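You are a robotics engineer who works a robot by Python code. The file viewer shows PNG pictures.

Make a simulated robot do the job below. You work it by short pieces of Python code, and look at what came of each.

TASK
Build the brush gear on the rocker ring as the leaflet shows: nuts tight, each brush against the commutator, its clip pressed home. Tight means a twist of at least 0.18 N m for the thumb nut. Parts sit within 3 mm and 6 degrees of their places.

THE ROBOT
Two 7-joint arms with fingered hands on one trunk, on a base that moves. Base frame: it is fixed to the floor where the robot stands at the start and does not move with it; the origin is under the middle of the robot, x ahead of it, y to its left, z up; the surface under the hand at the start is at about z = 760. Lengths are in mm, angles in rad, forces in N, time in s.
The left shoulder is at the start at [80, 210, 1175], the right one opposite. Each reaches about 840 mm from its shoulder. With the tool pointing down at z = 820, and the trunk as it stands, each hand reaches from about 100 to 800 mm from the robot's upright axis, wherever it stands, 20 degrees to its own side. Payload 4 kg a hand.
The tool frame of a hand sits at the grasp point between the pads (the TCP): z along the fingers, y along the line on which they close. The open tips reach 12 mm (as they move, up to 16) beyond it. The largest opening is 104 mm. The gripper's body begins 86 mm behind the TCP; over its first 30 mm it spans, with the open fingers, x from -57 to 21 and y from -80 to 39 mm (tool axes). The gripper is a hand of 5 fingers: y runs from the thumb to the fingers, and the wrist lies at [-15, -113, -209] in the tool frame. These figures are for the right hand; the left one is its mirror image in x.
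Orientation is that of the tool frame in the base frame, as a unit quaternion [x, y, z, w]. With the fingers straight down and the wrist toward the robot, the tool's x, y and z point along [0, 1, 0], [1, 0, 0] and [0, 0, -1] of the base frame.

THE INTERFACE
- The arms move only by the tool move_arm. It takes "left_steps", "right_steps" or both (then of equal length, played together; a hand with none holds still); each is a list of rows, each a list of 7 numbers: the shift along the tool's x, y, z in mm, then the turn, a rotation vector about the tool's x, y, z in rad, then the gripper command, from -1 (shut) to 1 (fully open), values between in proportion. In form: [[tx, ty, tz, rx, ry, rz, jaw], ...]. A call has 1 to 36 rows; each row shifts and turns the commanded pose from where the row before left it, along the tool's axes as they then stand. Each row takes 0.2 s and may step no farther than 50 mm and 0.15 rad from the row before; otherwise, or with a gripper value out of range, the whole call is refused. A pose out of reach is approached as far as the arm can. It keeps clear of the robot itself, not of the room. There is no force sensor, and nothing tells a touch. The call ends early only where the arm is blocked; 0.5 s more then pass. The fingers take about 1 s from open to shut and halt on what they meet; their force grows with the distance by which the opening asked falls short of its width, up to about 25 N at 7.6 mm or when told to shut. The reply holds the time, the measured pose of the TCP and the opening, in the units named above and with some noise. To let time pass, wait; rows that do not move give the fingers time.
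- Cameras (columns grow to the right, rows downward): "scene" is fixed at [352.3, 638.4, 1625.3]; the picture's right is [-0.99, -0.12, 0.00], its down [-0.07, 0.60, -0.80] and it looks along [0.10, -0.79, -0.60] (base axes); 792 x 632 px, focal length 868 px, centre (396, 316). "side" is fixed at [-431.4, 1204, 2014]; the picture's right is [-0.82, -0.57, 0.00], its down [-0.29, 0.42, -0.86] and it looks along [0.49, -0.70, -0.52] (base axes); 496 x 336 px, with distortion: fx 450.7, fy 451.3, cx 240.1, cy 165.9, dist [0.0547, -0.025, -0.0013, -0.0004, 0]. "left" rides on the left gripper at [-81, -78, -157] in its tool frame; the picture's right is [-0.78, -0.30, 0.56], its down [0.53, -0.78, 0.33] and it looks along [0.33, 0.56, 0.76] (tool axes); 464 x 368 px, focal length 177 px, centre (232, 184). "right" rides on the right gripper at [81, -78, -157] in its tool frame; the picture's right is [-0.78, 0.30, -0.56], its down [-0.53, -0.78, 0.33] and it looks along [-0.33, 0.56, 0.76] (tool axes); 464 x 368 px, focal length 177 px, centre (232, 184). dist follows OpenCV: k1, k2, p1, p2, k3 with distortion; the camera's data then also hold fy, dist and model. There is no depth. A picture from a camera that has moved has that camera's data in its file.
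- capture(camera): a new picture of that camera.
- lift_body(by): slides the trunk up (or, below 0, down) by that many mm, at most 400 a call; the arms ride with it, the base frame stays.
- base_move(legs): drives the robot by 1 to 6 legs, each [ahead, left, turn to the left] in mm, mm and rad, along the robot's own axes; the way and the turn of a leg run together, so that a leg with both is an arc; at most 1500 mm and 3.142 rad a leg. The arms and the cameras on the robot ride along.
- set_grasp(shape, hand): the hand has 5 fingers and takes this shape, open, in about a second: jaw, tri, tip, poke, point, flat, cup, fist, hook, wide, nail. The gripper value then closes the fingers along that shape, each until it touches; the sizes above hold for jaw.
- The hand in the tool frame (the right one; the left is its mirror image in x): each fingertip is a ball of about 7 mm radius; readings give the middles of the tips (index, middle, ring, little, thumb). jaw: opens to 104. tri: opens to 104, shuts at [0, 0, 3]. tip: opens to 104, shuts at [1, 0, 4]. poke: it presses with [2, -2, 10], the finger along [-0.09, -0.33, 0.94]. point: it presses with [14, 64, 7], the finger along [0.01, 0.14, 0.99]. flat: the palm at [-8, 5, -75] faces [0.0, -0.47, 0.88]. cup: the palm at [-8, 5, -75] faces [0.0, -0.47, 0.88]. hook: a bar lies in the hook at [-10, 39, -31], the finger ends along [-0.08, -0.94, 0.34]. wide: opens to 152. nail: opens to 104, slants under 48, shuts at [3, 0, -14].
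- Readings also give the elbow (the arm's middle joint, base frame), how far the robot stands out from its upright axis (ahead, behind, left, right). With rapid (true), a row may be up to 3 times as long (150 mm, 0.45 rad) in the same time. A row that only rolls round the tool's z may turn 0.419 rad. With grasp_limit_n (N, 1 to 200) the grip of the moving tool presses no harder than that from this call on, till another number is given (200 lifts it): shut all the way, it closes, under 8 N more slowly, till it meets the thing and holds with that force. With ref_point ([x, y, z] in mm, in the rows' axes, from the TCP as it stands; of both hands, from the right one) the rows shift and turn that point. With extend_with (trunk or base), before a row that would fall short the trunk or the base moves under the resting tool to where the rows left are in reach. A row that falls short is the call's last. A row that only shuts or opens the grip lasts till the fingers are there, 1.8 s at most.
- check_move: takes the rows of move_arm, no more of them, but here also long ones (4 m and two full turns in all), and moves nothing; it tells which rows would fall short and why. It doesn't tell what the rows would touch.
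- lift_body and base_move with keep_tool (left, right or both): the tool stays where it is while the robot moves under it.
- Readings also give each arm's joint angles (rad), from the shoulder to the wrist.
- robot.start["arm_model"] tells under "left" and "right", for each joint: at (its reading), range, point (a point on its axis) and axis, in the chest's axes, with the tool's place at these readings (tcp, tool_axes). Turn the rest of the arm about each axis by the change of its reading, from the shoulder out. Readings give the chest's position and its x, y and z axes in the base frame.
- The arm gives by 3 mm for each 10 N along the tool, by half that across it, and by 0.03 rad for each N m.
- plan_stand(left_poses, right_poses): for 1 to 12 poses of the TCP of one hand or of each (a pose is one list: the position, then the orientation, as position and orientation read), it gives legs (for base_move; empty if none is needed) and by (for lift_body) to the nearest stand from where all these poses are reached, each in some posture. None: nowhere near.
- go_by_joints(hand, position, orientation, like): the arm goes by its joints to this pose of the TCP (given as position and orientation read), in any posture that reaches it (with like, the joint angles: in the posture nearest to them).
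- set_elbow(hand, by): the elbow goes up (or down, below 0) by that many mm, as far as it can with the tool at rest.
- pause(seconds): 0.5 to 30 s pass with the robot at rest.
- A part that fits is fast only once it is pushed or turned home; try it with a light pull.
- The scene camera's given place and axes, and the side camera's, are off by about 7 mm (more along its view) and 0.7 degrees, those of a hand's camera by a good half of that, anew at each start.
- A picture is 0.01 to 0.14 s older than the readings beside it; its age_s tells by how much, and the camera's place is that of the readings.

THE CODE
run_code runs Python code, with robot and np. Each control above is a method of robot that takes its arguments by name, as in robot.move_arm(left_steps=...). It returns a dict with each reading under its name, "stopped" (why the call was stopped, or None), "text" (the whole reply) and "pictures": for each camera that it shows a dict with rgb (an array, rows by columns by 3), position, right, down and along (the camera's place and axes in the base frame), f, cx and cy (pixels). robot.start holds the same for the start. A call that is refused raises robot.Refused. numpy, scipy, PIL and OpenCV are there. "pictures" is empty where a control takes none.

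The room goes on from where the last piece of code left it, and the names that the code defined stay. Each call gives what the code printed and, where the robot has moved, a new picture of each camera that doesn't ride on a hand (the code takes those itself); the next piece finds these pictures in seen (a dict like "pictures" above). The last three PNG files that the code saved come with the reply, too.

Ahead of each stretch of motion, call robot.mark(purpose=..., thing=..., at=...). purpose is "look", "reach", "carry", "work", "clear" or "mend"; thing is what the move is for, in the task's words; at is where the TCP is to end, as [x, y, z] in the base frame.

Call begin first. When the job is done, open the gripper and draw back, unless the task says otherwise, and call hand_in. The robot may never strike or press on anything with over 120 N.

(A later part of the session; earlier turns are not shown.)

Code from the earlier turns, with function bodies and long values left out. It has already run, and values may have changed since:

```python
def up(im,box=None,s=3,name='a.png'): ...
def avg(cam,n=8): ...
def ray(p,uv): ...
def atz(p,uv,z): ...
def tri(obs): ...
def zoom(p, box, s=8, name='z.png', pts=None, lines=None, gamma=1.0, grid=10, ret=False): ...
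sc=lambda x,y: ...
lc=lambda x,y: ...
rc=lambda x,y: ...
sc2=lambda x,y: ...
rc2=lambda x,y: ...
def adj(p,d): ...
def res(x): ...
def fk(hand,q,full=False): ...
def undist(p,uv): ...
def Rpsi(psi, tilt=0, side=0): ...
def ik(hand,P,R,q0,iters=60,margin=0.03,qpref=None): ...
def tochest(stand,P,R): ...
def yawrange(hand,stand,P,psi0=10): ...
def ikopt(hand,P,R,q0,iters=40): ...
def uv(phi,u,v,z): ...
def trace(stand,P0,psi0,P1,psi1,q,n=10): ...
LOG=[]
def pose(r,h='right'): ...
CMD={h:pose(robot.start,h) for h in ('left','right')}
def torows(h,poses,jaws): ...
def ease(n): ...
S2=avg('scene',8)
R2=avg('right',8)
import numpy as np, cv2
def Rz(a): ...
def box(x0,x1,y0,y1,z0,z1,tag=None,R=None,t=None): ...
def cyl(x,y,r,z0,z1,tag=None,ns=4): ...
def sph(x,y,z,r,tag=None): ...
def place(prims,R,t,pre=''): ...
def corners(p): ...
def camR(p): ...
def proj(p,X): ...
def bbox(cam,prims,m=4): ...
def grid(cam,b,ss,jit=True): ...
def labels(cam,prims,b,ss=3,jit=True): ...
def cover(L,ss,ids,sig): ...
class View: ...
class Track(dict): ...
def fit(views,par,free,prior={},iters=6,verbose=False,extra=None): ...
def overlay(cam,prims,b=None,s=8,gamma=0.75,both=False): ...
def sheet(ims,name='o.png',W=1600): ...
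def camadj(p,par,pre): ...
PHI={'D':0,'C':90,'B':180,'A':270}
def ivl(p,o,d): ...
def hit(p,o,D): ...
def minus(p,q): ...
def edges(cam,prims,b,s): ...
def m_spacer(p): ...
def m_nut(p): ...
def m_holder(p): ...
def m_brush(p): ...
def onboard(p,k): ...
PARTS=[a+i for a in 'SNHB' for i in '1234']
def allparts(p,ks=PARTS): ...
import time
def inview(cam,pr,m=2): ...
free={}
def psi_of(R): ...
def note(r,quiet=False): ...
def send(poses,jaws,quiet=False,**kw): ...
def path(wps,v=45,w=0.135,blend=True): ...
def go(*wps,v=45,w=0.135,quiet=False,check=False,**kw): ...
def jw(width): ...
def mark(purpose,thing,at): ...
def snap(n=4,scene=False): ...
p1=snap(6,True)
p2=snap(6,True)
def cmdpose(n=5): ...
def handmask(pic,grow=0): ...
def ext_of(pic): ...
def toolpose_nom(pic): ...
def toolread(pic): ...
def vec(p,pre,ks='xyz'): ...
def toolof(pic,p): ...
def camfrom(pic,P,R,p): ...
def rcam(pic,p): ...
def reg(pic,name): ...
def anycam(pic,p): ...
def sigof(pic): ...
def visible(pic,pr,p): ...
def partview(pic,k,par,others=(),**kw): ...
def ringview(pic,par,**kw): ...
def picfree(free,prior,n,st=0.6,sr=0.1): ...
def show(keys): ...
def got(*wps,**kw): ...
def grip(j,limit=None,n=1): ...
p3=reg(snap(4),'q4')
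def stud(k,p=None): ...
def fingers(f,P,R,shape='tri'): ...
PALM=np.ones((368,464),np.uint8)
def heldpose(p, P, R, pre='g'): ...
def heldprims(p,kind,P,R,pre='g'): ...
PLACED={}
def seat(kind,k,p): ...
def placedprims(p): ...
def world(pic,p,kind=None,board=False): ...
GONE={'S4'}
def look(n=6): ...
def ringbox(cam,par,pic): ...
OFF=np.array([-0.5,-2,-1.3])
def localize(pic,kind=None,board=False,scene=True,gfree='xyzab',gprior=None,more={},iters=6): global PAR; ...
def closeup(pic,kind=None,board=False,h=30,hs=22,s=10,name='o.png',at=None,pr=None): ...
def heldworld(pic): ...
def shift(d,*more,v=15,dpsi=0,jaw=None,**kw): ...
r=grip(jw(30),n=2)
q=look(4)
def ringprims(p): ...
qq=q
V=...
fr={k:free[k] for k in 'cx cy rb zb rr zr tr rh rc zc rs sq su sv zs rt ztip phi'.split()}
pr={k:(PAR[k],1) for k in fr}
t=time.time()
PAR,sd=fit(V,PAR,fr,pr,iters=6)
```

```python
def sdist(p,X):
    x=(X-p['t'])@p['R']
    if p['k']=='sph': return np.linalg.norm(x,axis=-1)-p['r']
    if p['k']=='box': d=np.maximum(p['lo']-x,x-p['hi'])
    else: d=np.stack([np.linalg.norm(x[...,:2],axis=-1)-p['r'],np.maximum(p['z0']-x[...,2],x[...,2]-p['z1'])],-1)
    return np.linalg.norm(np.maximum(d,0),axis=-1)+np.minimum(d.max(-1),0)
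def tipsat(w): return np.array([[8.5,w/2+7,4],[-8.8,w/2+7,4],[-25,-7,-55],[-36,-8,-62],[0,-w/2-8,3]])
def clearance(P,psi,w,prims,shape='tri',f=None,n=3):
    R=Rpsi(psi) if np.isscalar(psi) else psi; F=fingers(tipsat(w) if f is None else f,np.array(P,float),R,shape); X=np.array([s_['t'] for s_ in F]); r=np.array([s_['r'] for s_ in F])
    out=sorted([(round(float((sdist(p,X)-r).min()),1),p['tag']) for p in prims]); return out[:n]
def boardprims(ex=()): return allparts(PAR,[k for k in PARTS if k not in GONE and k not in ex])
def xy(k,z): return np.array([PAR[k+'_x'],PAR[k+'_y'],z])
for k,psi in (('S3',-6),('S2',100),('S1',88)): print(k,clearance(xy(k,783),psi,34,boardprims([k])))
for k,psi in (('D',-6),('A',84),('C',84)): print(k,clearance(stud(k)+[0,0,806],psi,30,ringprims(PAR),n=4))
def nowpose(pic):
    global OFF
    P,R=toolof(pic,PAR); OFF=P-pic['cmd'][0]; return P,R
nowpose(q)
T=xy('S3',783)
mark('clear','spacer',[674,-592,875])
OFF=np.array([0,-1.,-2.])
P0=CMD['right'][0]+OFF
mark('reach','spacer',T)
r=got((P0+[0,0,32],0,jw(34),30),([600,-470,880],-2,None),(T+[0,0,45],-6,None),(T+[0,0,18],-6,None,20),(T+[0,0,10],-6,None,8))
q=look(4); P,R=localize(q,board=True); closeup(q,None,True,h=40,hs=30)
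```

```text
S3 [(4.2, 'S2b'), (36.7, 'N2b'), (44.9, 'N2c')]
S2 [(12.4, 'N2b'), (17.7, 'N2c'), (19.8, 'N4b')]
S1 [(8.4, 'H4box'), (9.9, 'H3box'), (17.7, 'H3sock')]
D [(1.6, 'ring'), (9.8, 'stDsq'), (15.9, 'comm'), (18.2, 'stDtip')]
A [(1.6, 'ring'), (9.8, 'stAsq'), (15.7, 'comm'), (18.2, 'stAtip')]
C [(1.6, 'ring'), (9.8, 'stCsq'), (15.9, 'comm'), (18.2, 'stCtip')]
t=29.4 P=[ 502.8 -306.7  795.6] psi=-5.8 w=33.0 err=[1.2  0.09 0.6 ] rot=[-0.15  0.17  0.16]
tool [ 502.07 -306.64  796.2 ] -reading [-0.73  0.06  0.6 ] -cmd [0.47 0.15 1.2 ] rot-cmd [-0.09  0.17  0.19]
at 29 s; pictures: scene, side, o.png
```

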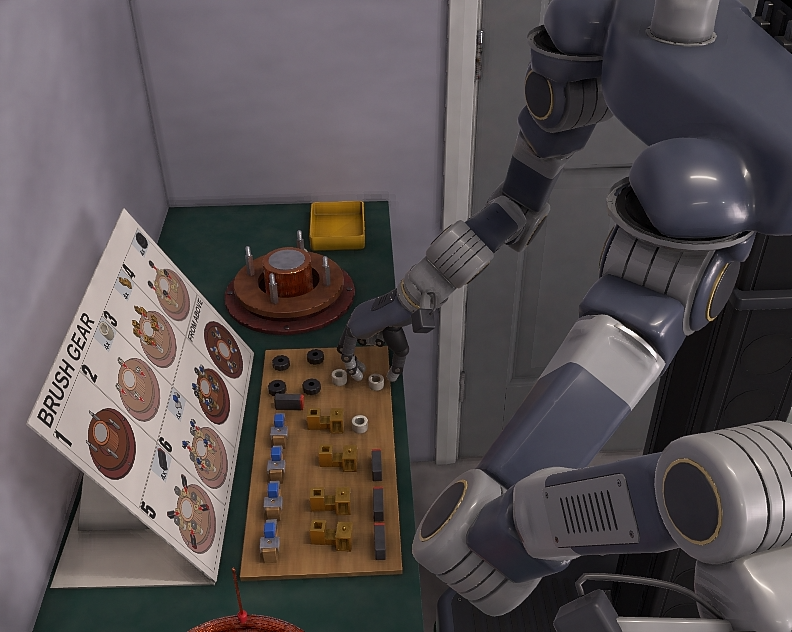

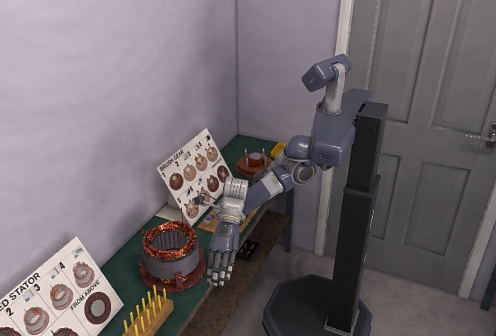

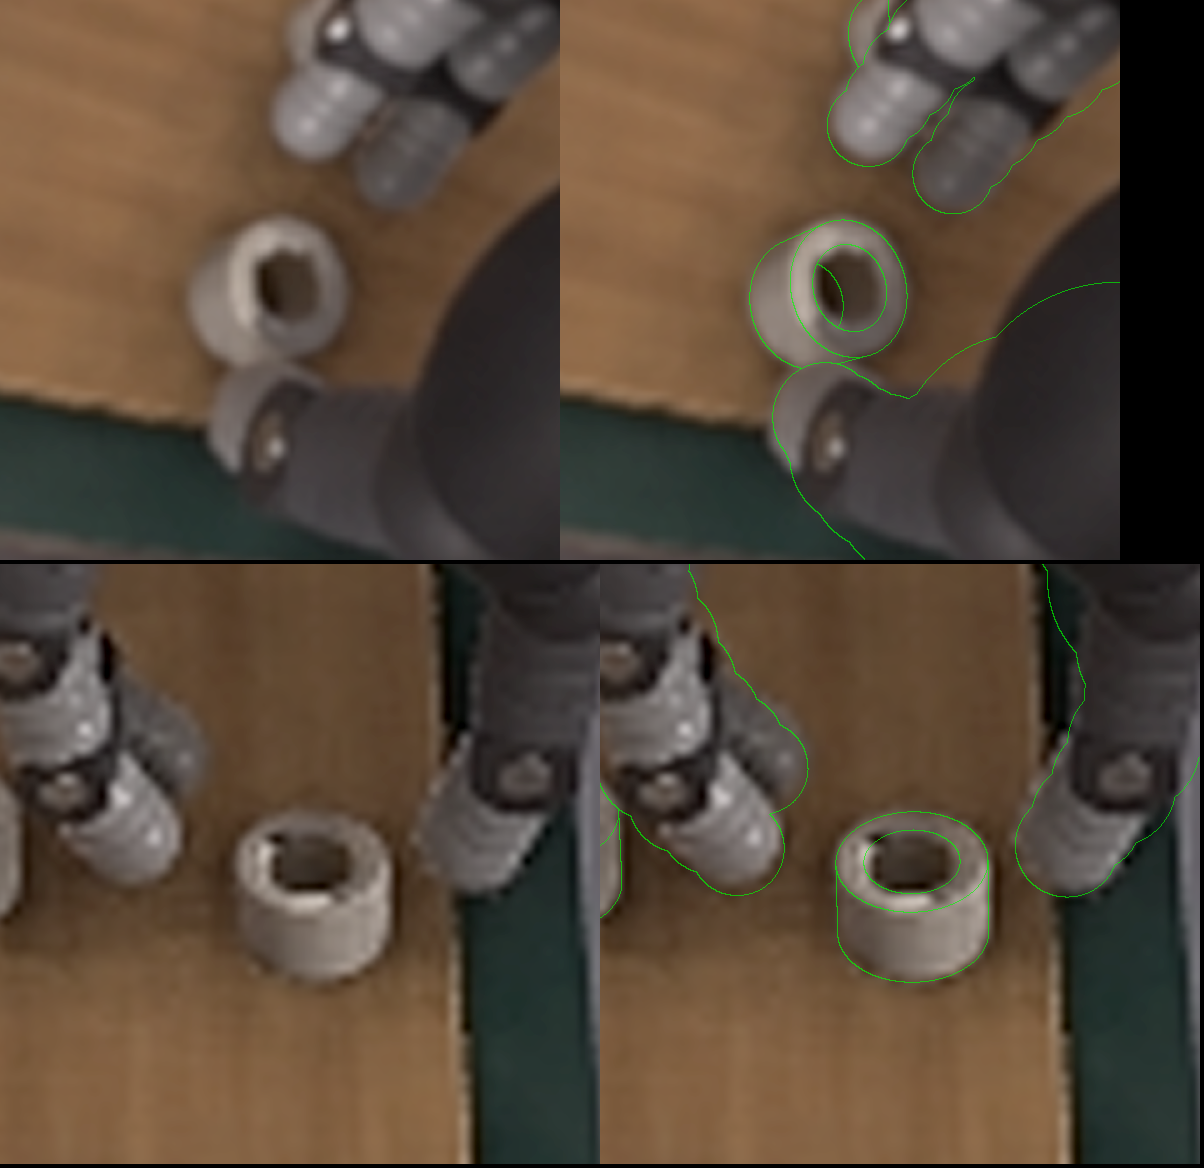

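```python
print(cmdpose(4)[0]-CMD['right'][0])
P,R=nowpose(q)
r=got((T+[0,0,-0.5],-6,None,7))
r=grip(-1,8); print(r['right_fingertips'])
GONE.add('S3'); q=look(4); PAR.update(gx=0,gy=-0.5,gz=11.5,ga=0,gb=0,gc=0)
P,R=localize(q,'S',board=True); closeup(q,'S',True)
```

```text
[-0.11  0.16 -0.26]
t=30.1 P=[ 501.9 -308.2  782. ] psi=-5.8 w=33.0 err=[ 0.77 -0.26  0.7 ] rot=[-0.15  0.17  0.16]
t=31.8 P=[ 501.7 -308.2  781.8] psi=-5.8 w=14.0 err=[ 0.57 -0.26  0.5 ] rot=[-0.15  0.17  0.25]
[[9.9, 12.5, 3.4], [-9.1, 13.9, 4.4], [-25.3, -7.2, -61.2], [-36.5, -8.5, -66.7], [-0.1, -16.6, 2.6]]
tool [ 500.63 -308.82  781.7 ] -reading [-1.07 -0.62 -0.1 ] -cmd [-0.5  -0.88  0.4 ] rot-cmd [-0.13  0.13  0.19]
held in tool [ 0.49  0.01 10.14] [-0.58  0.78  0.  ] world [ 500.67 -308.36  771.56] up [0.97 0.63] u-heading -5.8
at 32 s; pictures: scene, side, o.png
```

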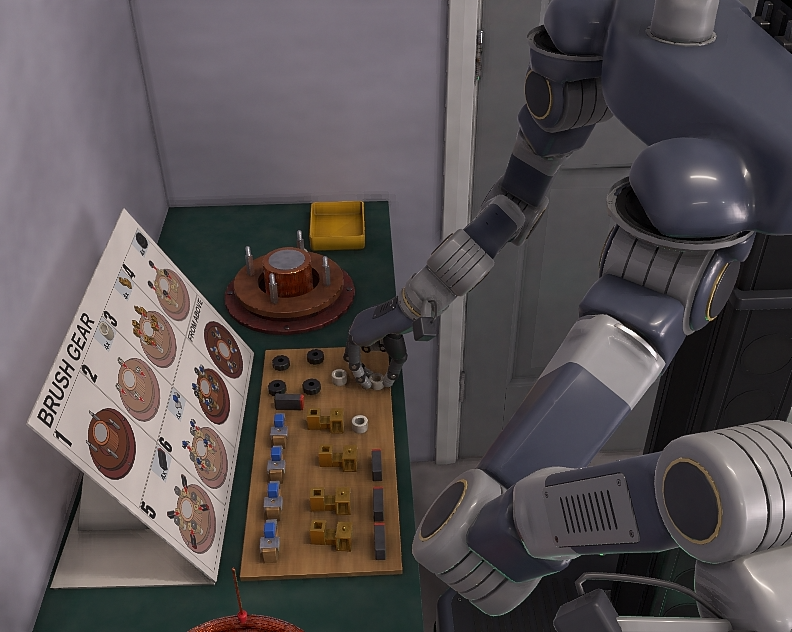

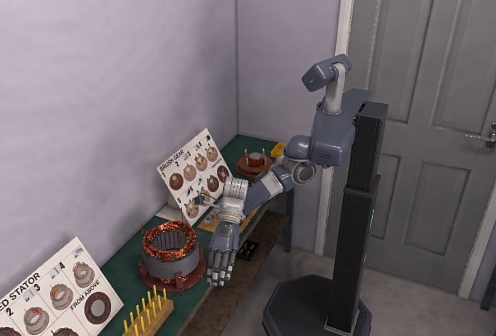

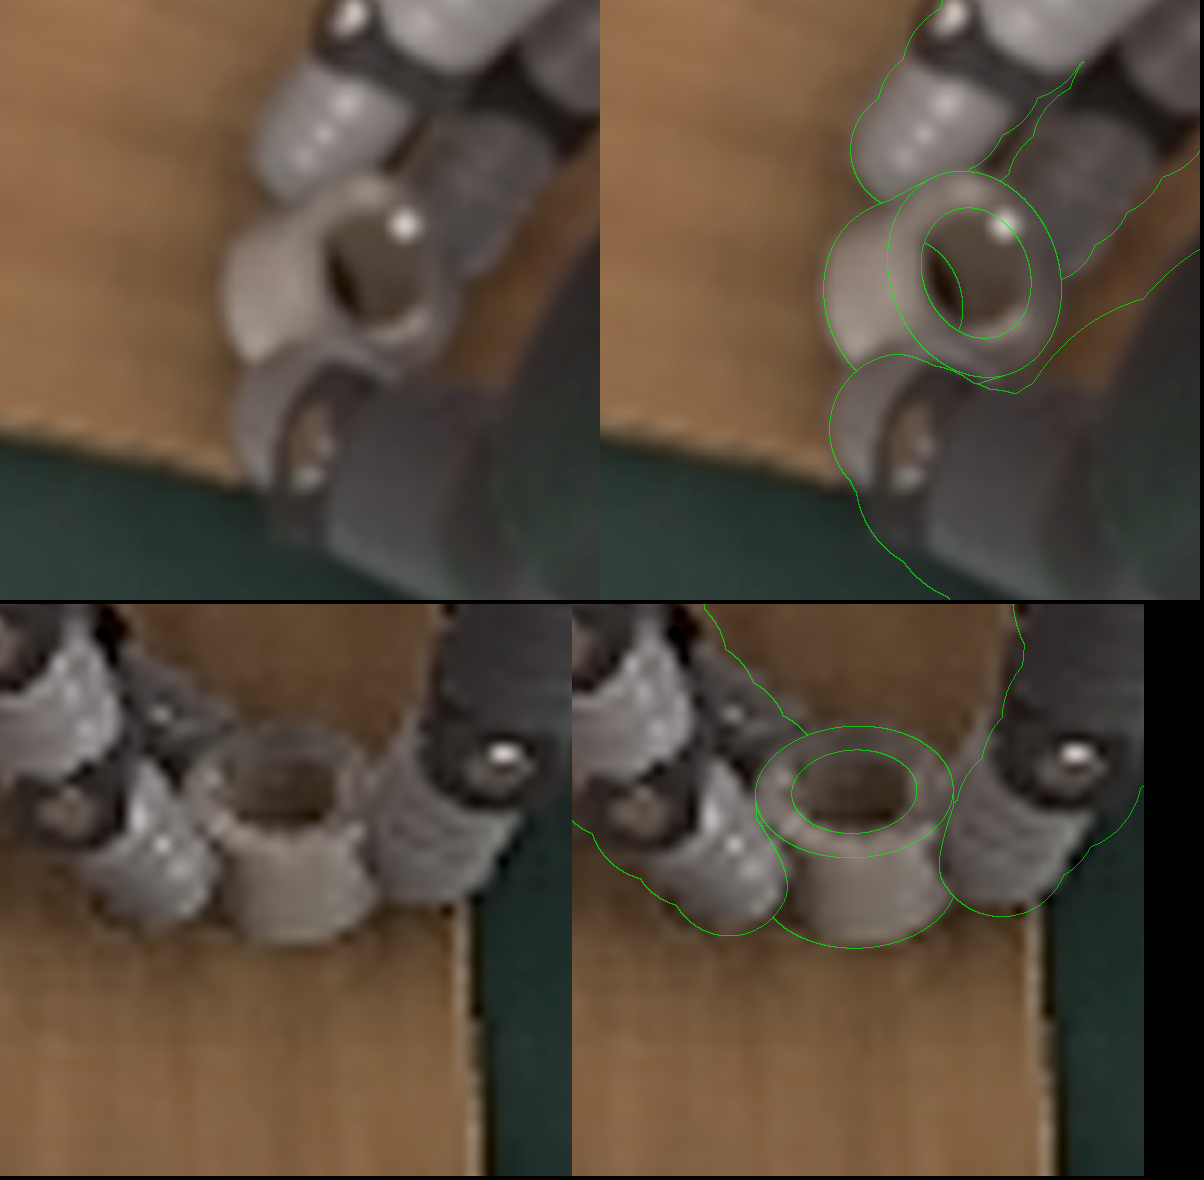

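```python
D=stud('D'); mark('carry','spacer',D+[0,0,804])
P,R=nowpose(q); OFF=np.array([0,0,-0.5])
Tg=D-Rpsi(-6)@[PAR['gx'],PAR['gy'],0]
r=got((P+[0,0,28],-6,None,22),([590,-380,874],-6,None),(Tg+[0,0,880],-6,None,40),(Tg+[0,0,865],-6,None,8)); print(r['right_fingertips'])
q=look(); P,R=localize(q,'S'); print(D); closeup(q,'S')
```

```text
t=34.2 P=[ 690.3 -462.8  865.6] psi=-6.2 w=14.6 err=[ 1.37 -0.52  0.1 ] rot=[-0.16  0.01 -0.24]
[[9.9, 12.5, 4.3], [-9.1, 13.9, 4.4], [-25.5, -5.3, -64.5], [-36.8, -6.6, -70.3], [-0.1, -16.6, 2.6]]
tool [ 689.92 -462.22  865.08] -reading [-0.38  0.58 -0.52] -cmd [ 0.99  0.06 -0.42] rot-cmd [-0.1   0.05 -0.21]
held in tool [ 0.3  -0.   11.49] [2.12 3.25 0.  ] world [ 689.94 -461.94  853.58] up [ 3.05 -2.35] u-heading -6.2
[ 688.99 -461.8     0.  ]
at 34 s; pictures: scene, side, o.png
```

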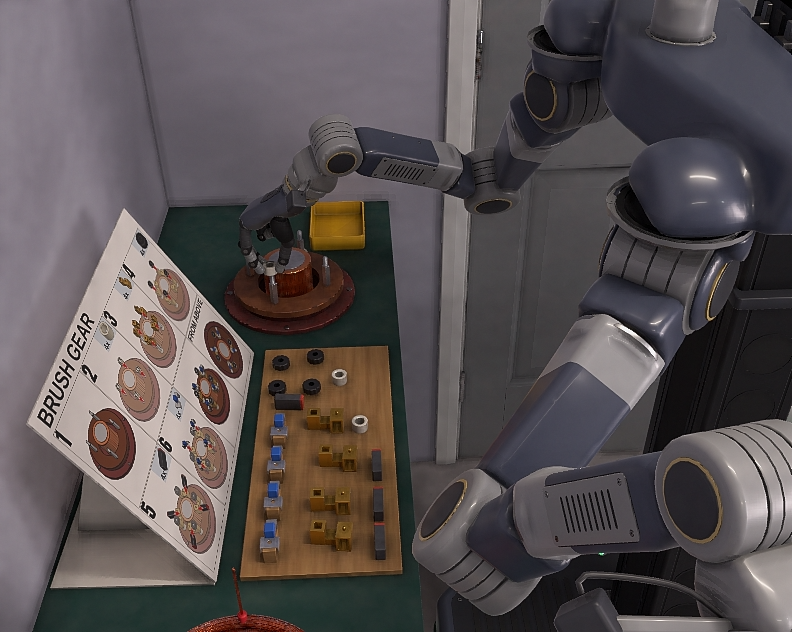

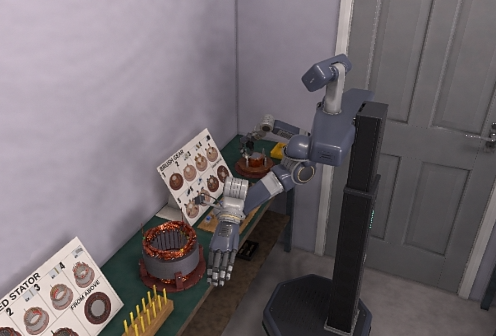

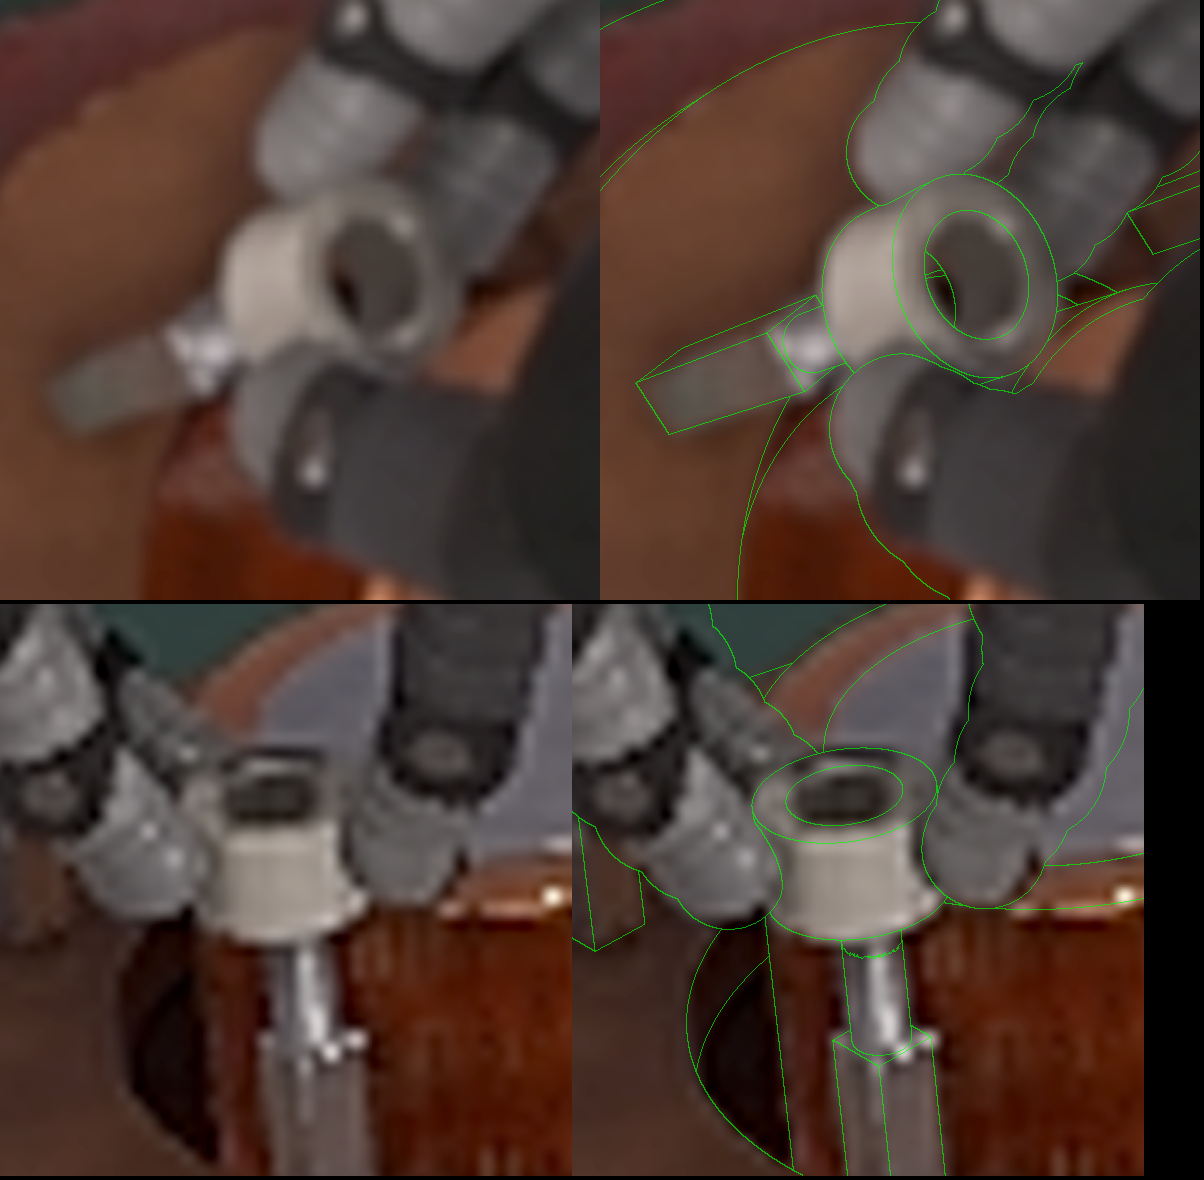

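```python
def lag(): return pose(LOG[-1])[0]-CMD['right'][0]
def descend(steps,dxy=(0,0),v=7,tol=2.8,base=None):
    l0=lag()[2] if base is None else base
    for i,s_ in enumerate(steps):
        if i==0 and np.hypot(*dxy)>0.05: shift([dxy[0],dxy[1],-min(2,s_/2)],[0,0,-(s_-min(2,s_/2))],v=v)
        else: shift([0,0,-s_],v=v)
        if lag()[2]-l0>tol: print('CONTACT',lag()); return False
    return True
t,Rp=heldworld(q); mid=t+Rp[:,2]*5; d=D-mid
ok=descend([26,16,17],d[:2],v=9); print(ok,LOG[-1]['right_fingertips'])
q=look(4); P,R=localize(q,'S',gfree='xyz'); closeup(q,'S')
```

```text
t=35.2 P=[ 688.9 -462.4  839.6] psi=-6.2 w=14.6 err=[ 1.18 -0.47  0.1 ] rot=[-0.16  0.01 -0.24]
t=36.1 P=[ 688.7 -461.1  824.4] psi=-6.2 w=14.8 err=[0.98 0.83 0.9 ] rot=[-0.17 -0.15 -0.16]
t=36.9 P=[ 688.4 -462.6  807.2] psi=-6.2 w=14.8 err=[ 0.68 -0.67  0.7 ] rot=[ 0.    0.   -0.16]
True [[9.9, 12.5, 4.3], [-9.1, 13.9, 4.4], [-25.5, -5.3, -64.5], [-36.8, -6.6, -70.3], [-0.3, -16.3, 3.3]]
tool [ 687.71 -461.54  807.4 ] -reading [-0.69  1.06  0.2 ] -cmd [-0.01  0.39  0.9 ] rot-cmd [-0.04  0.06 -0.14]
held in tool [-0.26  0.05 11.05] [2.12 3.25 0.  ] world [ 687.72 -461.82  796.35] up [ 3.06 -2.41] u-heading -6.1
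at 37 s; pictures: scene, side, o.png
```

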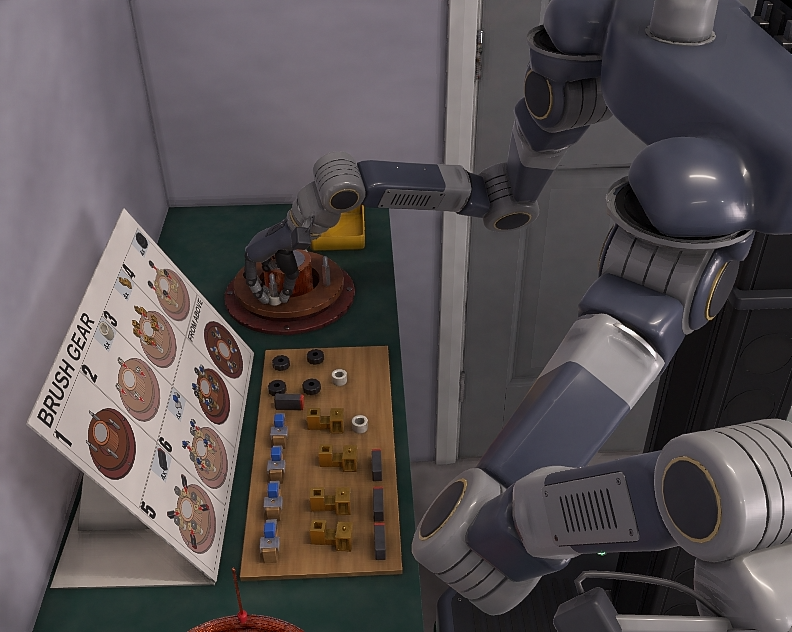

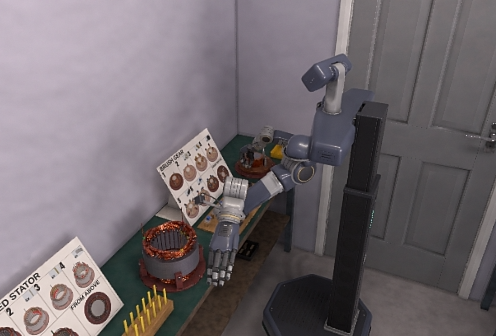

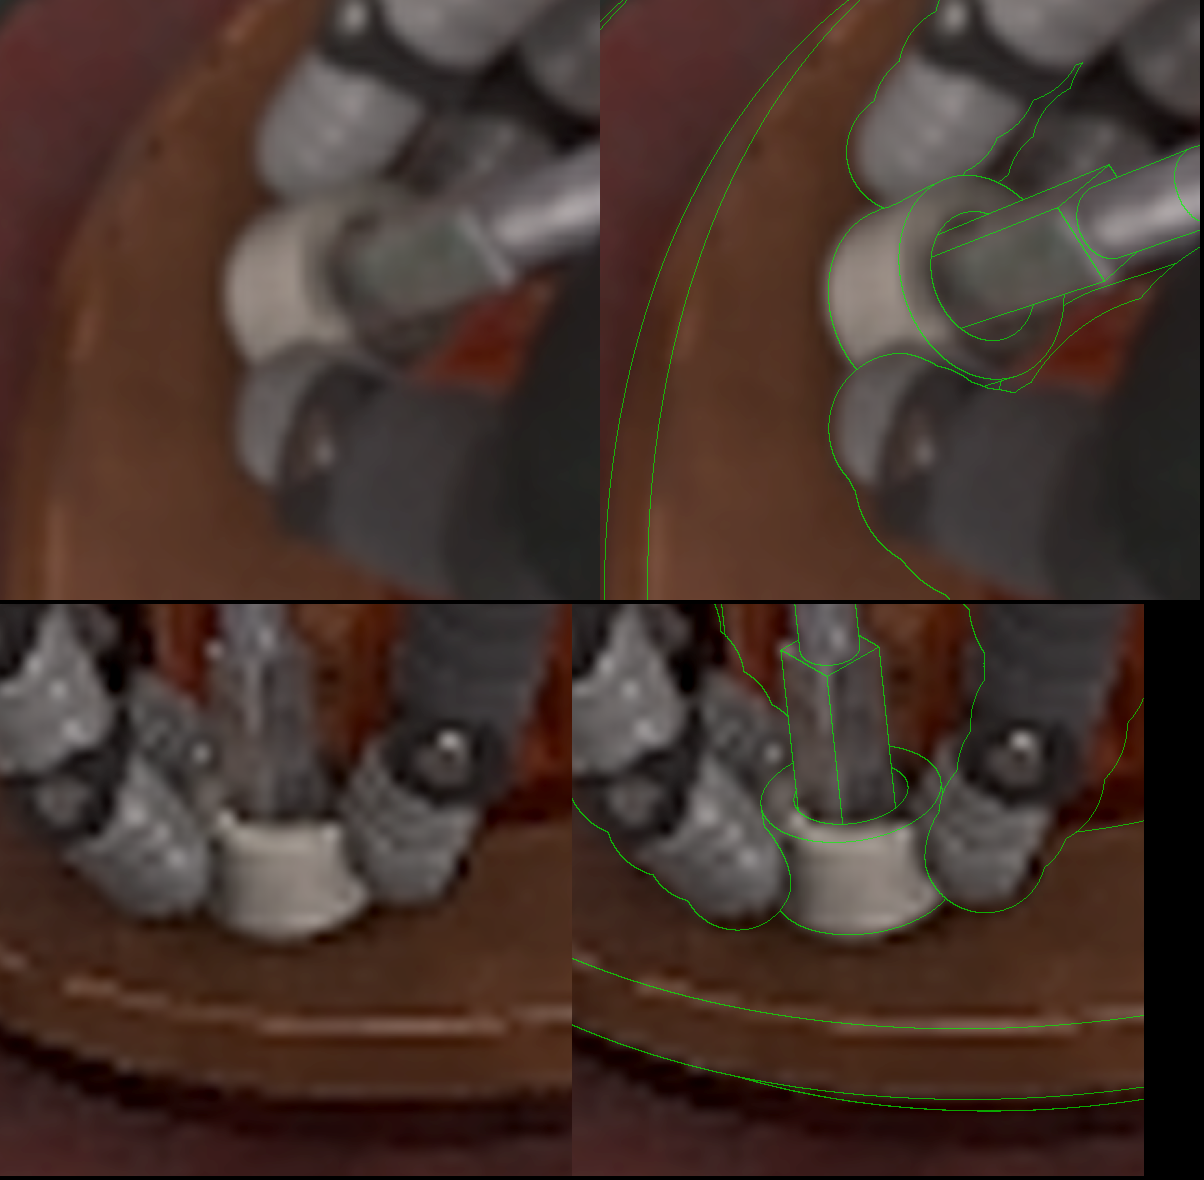

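```python
PLACED[('S','D')]=1
P,R=nowpose(q)
mark('clear','spacer',P+[0,0,65])
shift([0,0,-2],v=5); grip(jw(32),n=1)
T=xy('S2',782.5); mark('reach','spacer',T); OFF=np.array([0.3,0,0.])
r=got(([P[0],P[1],872],-6,jw(34),35),([620,-390,872],45,None),(T+[0,0,45],95,None),(T+[0,0,18],100,None,20),(T+[0,0,10],100,None,8),check=True); print(r['right_joint angles'],r['right_elbow'])
q=look(4); P,R=localize(q,board=True); closeup(q,None,True,h=40,hs=30)
```

```text
t=37.4 P=[ 688.1 -462.1  805.5] psi=-6.2 w=14.8 err=[ 0.38 -0.17  1.  ] rot=[-0.08  0.09 -0.16]
t=38.9 P=[ 688.  -462.2  805.5] psi=-6.2 w=31.3 err=[ 0.28 -0.27  1.  ] rot=[-0.08  0.09 -0.16]
t=43.1 P=[ 555.2 -310.4  794.2] psi=100.0 w=33.2 err=[-1.45  1.12  1.7 ] rot=[-0.11 -0.01 -0.02]
[1.016, 0.799, -1.541, 1.655, 1.347, -1.297, -1.037] [384.8, -636.3, 964.2]
tool [ 556.37 -309.45  794.56] -reading [1.17 0.95 0.36] -cmd [-0.28  2.07  2.06] rot-cmd [-0.08 -0.05 -0.23]
at 43 s; pictures: scene, side, o.png
```

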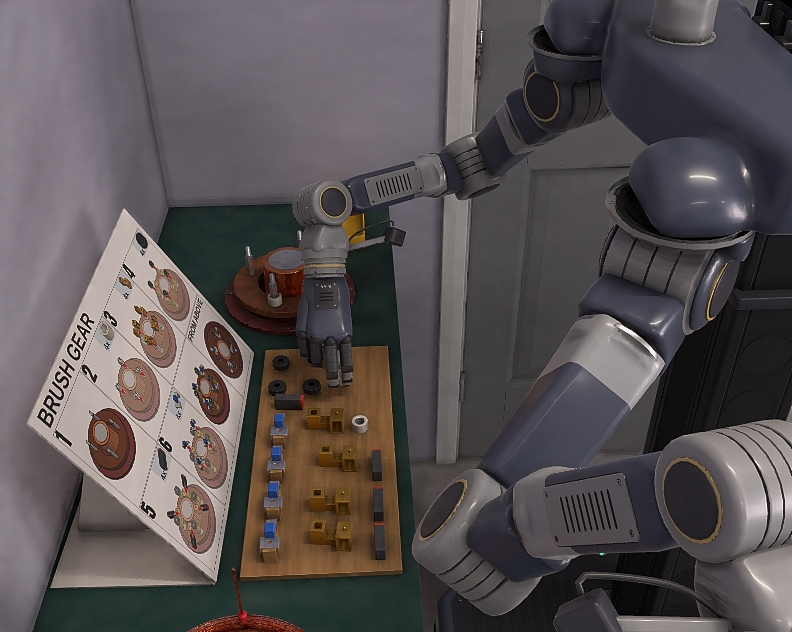

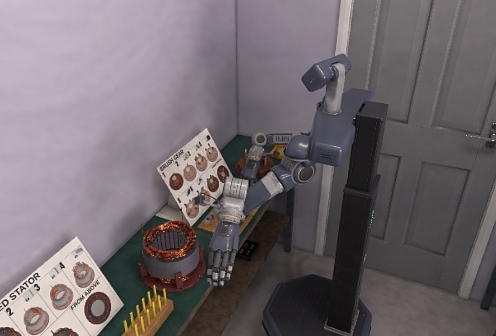

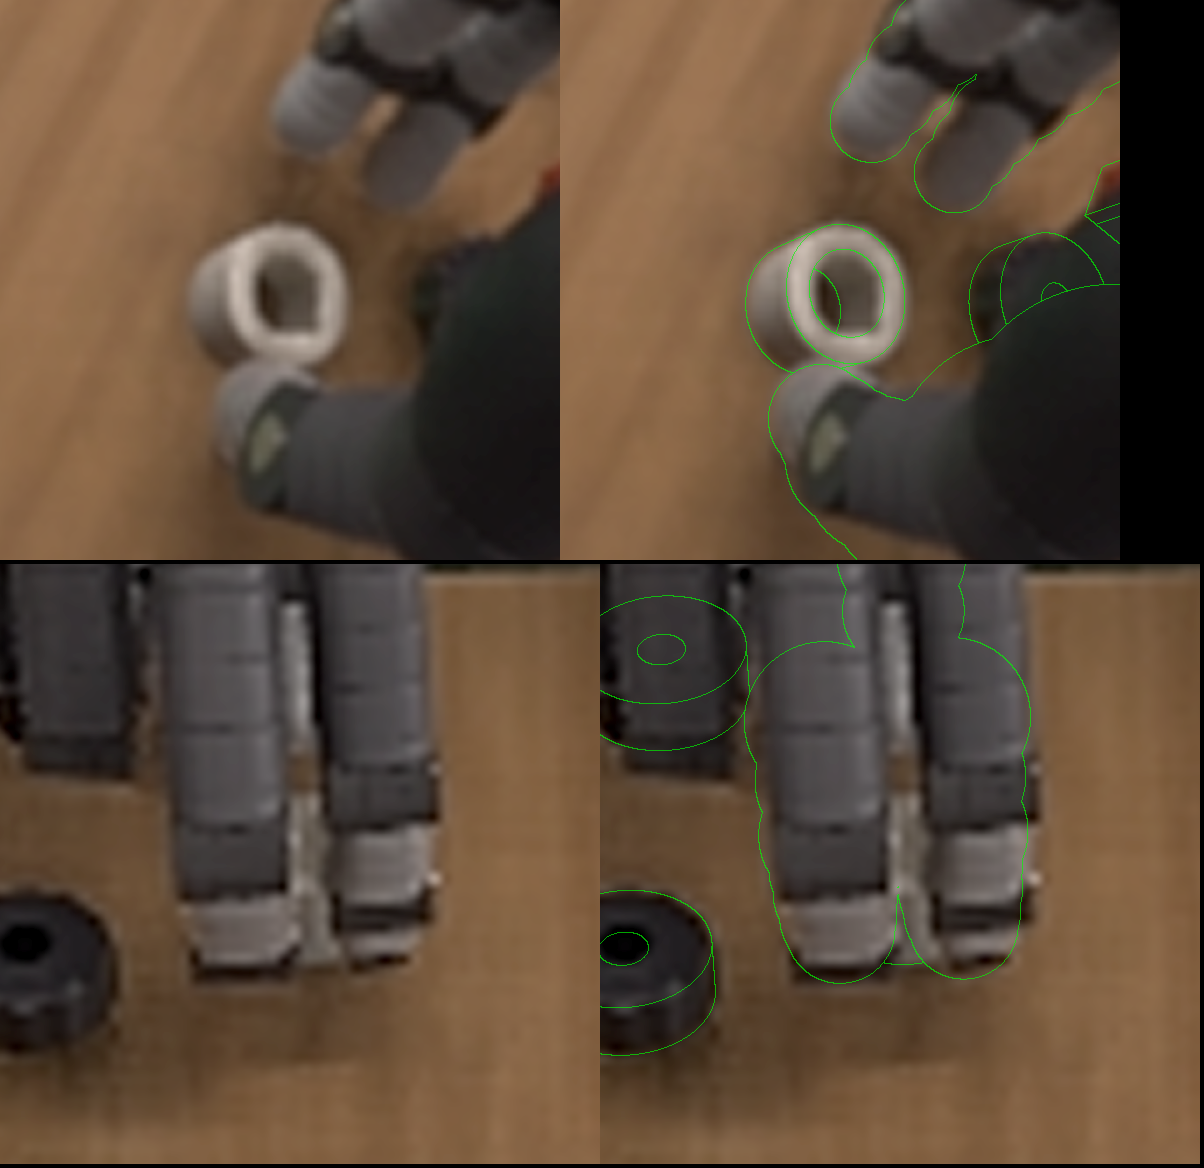

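```python
def pick_spacer(k,psi):
    global q
    P,R=nowpose(q); T=xy(k,782.3)
    got((T+[0,0,7],psi,None,7),(T,psi,None,7))
    r=grip(-1,8); print(r['right_fingertips'])
    GONE.add(k); q=look(4); PAR.update(gx=0.2,gy=0,gz=11,ga=0,gb=0,gc=0)
    return localize(q,'S',board=True,scene=False,gfree='xyz',gprior=dict(z=0.5))
P,R=pick_spacer('S2',100)
assert 12.5<LOG[-1]['right_width']<17
A=stud('A'); mark('carry','spacer',A+[0,0,804]); nowpose(q); OFF=np.array([0.3,0.3,0])
Tg=A-Rpsi(84)@[PAR['gx'],PAR['gy'],0]
r=got((P+[0,0,30],100,None,22),([620,-385,880],94,None),(Tg+[0,0,882],84,None,40),(Tg+[0,0,866],84,None,8),check=True); print(r['right_fingertips'],r['right_joint angles'])
q=look(); P,R=localize(q,'S',scene=False,gfree='xyz',gprior=dict(z=0.5)); print(A); closeup(q,'S')
```

```text
t=43.7 P=[ 556.4 -312.6  780.7] psi=99.8 w=33.2 err=[-0.83  0.99  0.46] rot=[-0.02  0.23 -0.24]
t=45.0 P=[ 556.6 -312.8  781.1] psi=99.8 w=12.8 err=[-0.63  0.79  0.86] rot=[-0.01  0.11 -0.24]
[[8.7, 9.9, 3.3], [-9.8, 14.7, 4.2], [-25.3, -6.5, -56.1], [-36.5, -9.4, -62.5], [0.1, -16.9, 2.7]]
tool [ 556.33 -311.12  782.45] -reading [-0.27  1.68  1.35] -cmd [-0.9   2.48  2.21] rot-cmd [-0.09  0.06 -0.29]
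held in tool [-2.09 -0.76 11.01] [0 0 0] world [ 558.5  -311.53  771.44] up [0.06 0.09] u-heading 99.7
t=47.8 P=[ 745.6 -536.4  865.9] psi=84.3 w=13.7 err=[-0.11 -1.02 -0.1 ] rot=[-0.13 -0.22  0.27]
[[8.9, 9.9, 3.2], [-9.8, 14.7, 4.2], [-24.6, -4.3, -65.1], [-36.9, -6.2, -70.1], [-0.4, -16.8, 3.3]] [0.909, 1.19, -1.136, 0.819, 1.644, -1.541, -1.489]
tool [ 747.18 -534.88  866.17] -reading [1.58 1.52 0.27] -cmd [1.47 0.51 0.17] rot-cmd [-0.06 -0.32  0.15]
held in tool [-2.66  0.07 11.06] [0 0 0] world [ 749.9  -535.09  855.12] up [-0.32  0.06] u-heading 84.1
[ 748.01 -536.06    0.  ]
at 48 s; pictures: scene, side, o.png
```

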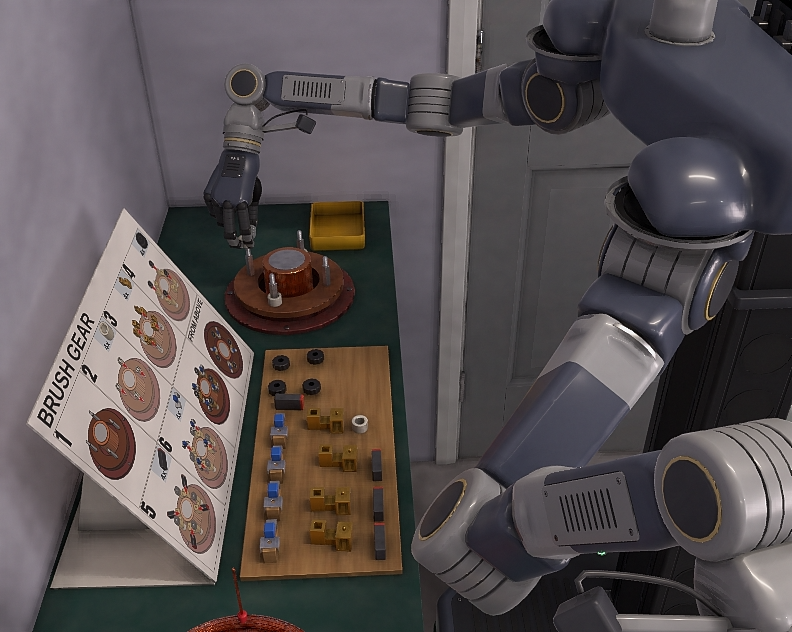

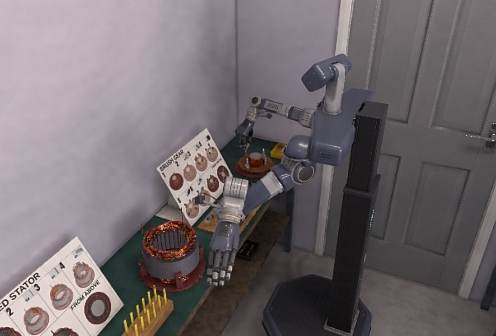

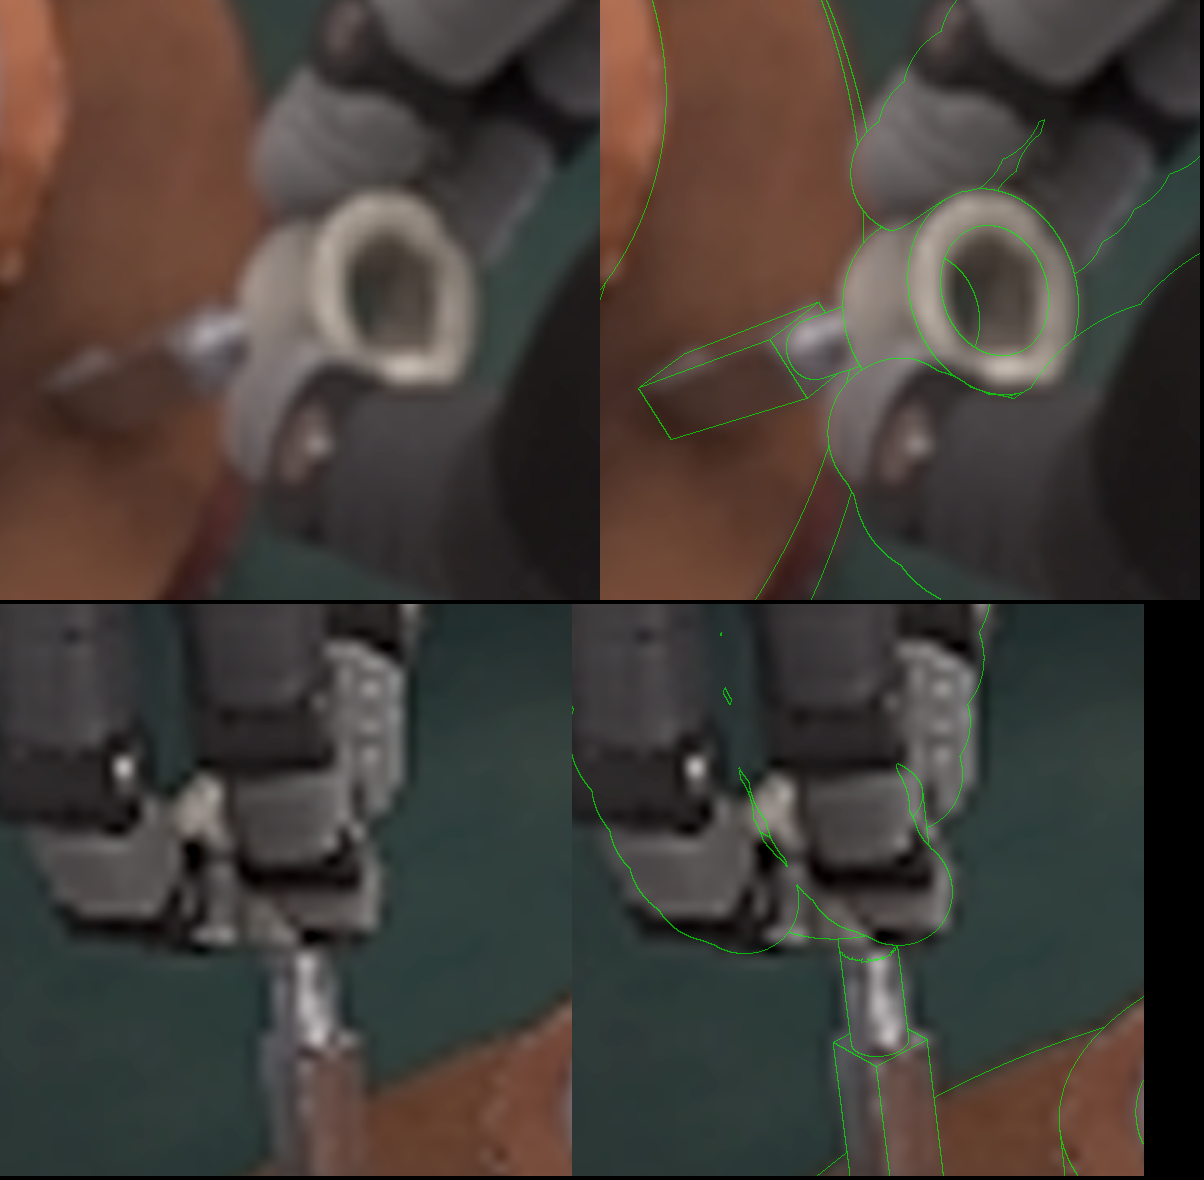

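```python
def seat_spacer(k):
    t,Rp=heldworld(q); d=stud(k)-t; dz=t[2]-PAR['zr']-0.7
    a=t[2]-827; ok=descend([a,(dz-a)/2,(dz-a)/2],d[:2],v=9); print(ok,LOG[-1]['right_fingertips']); return ok
ok=seat_spacer('A')
q=look(4); P,R=localize(q,'S',scene=False,gfree='xyz',gprior=dict(z=1)); closeup(q,'S')
```

```text
t=49.1 P=[ 743.6 -536.1  836.8] psi=84.0 w=14.0 err=[-0.23  0.25 -1.08] rot=[-0.13 -0.22  0.04]
t=49.8 P=[ 744.2 -537.   820.1] psi=84.0 w=12.4 err=[ 0.37 -0.65 -1.45] rot=[-0.13 -0.22  0.04]
t=50.5 P=[ 744.4 -536.   804.9] psi=84.0 w=11.7 err=[ 0.57  0.35 -0.32] rot=[-0.12 -0.11  0.04]
True [[9.0, 10.1, 3.8], [-8.1, 13.6, 3.6], [-24.6, -4.3, -65.1], [-36.9, -6.2, -70.1], [1.1, -17.2, 3.3]]
tool [ 745.74 -535.28  805.36] -reading [1.34 0.72 0.46] -cmd [1.91 1.07 0.14] rot-cmd [-0.1 -0.2 -0.2]
held in tool [-2.03 -0.56 11.2 ] [0 0 0] world [ 747.74 -536.07  794.17] up [-0.2  0.1] u-heading 83.8
at 51 s; pictures: scene, side, o.png
```

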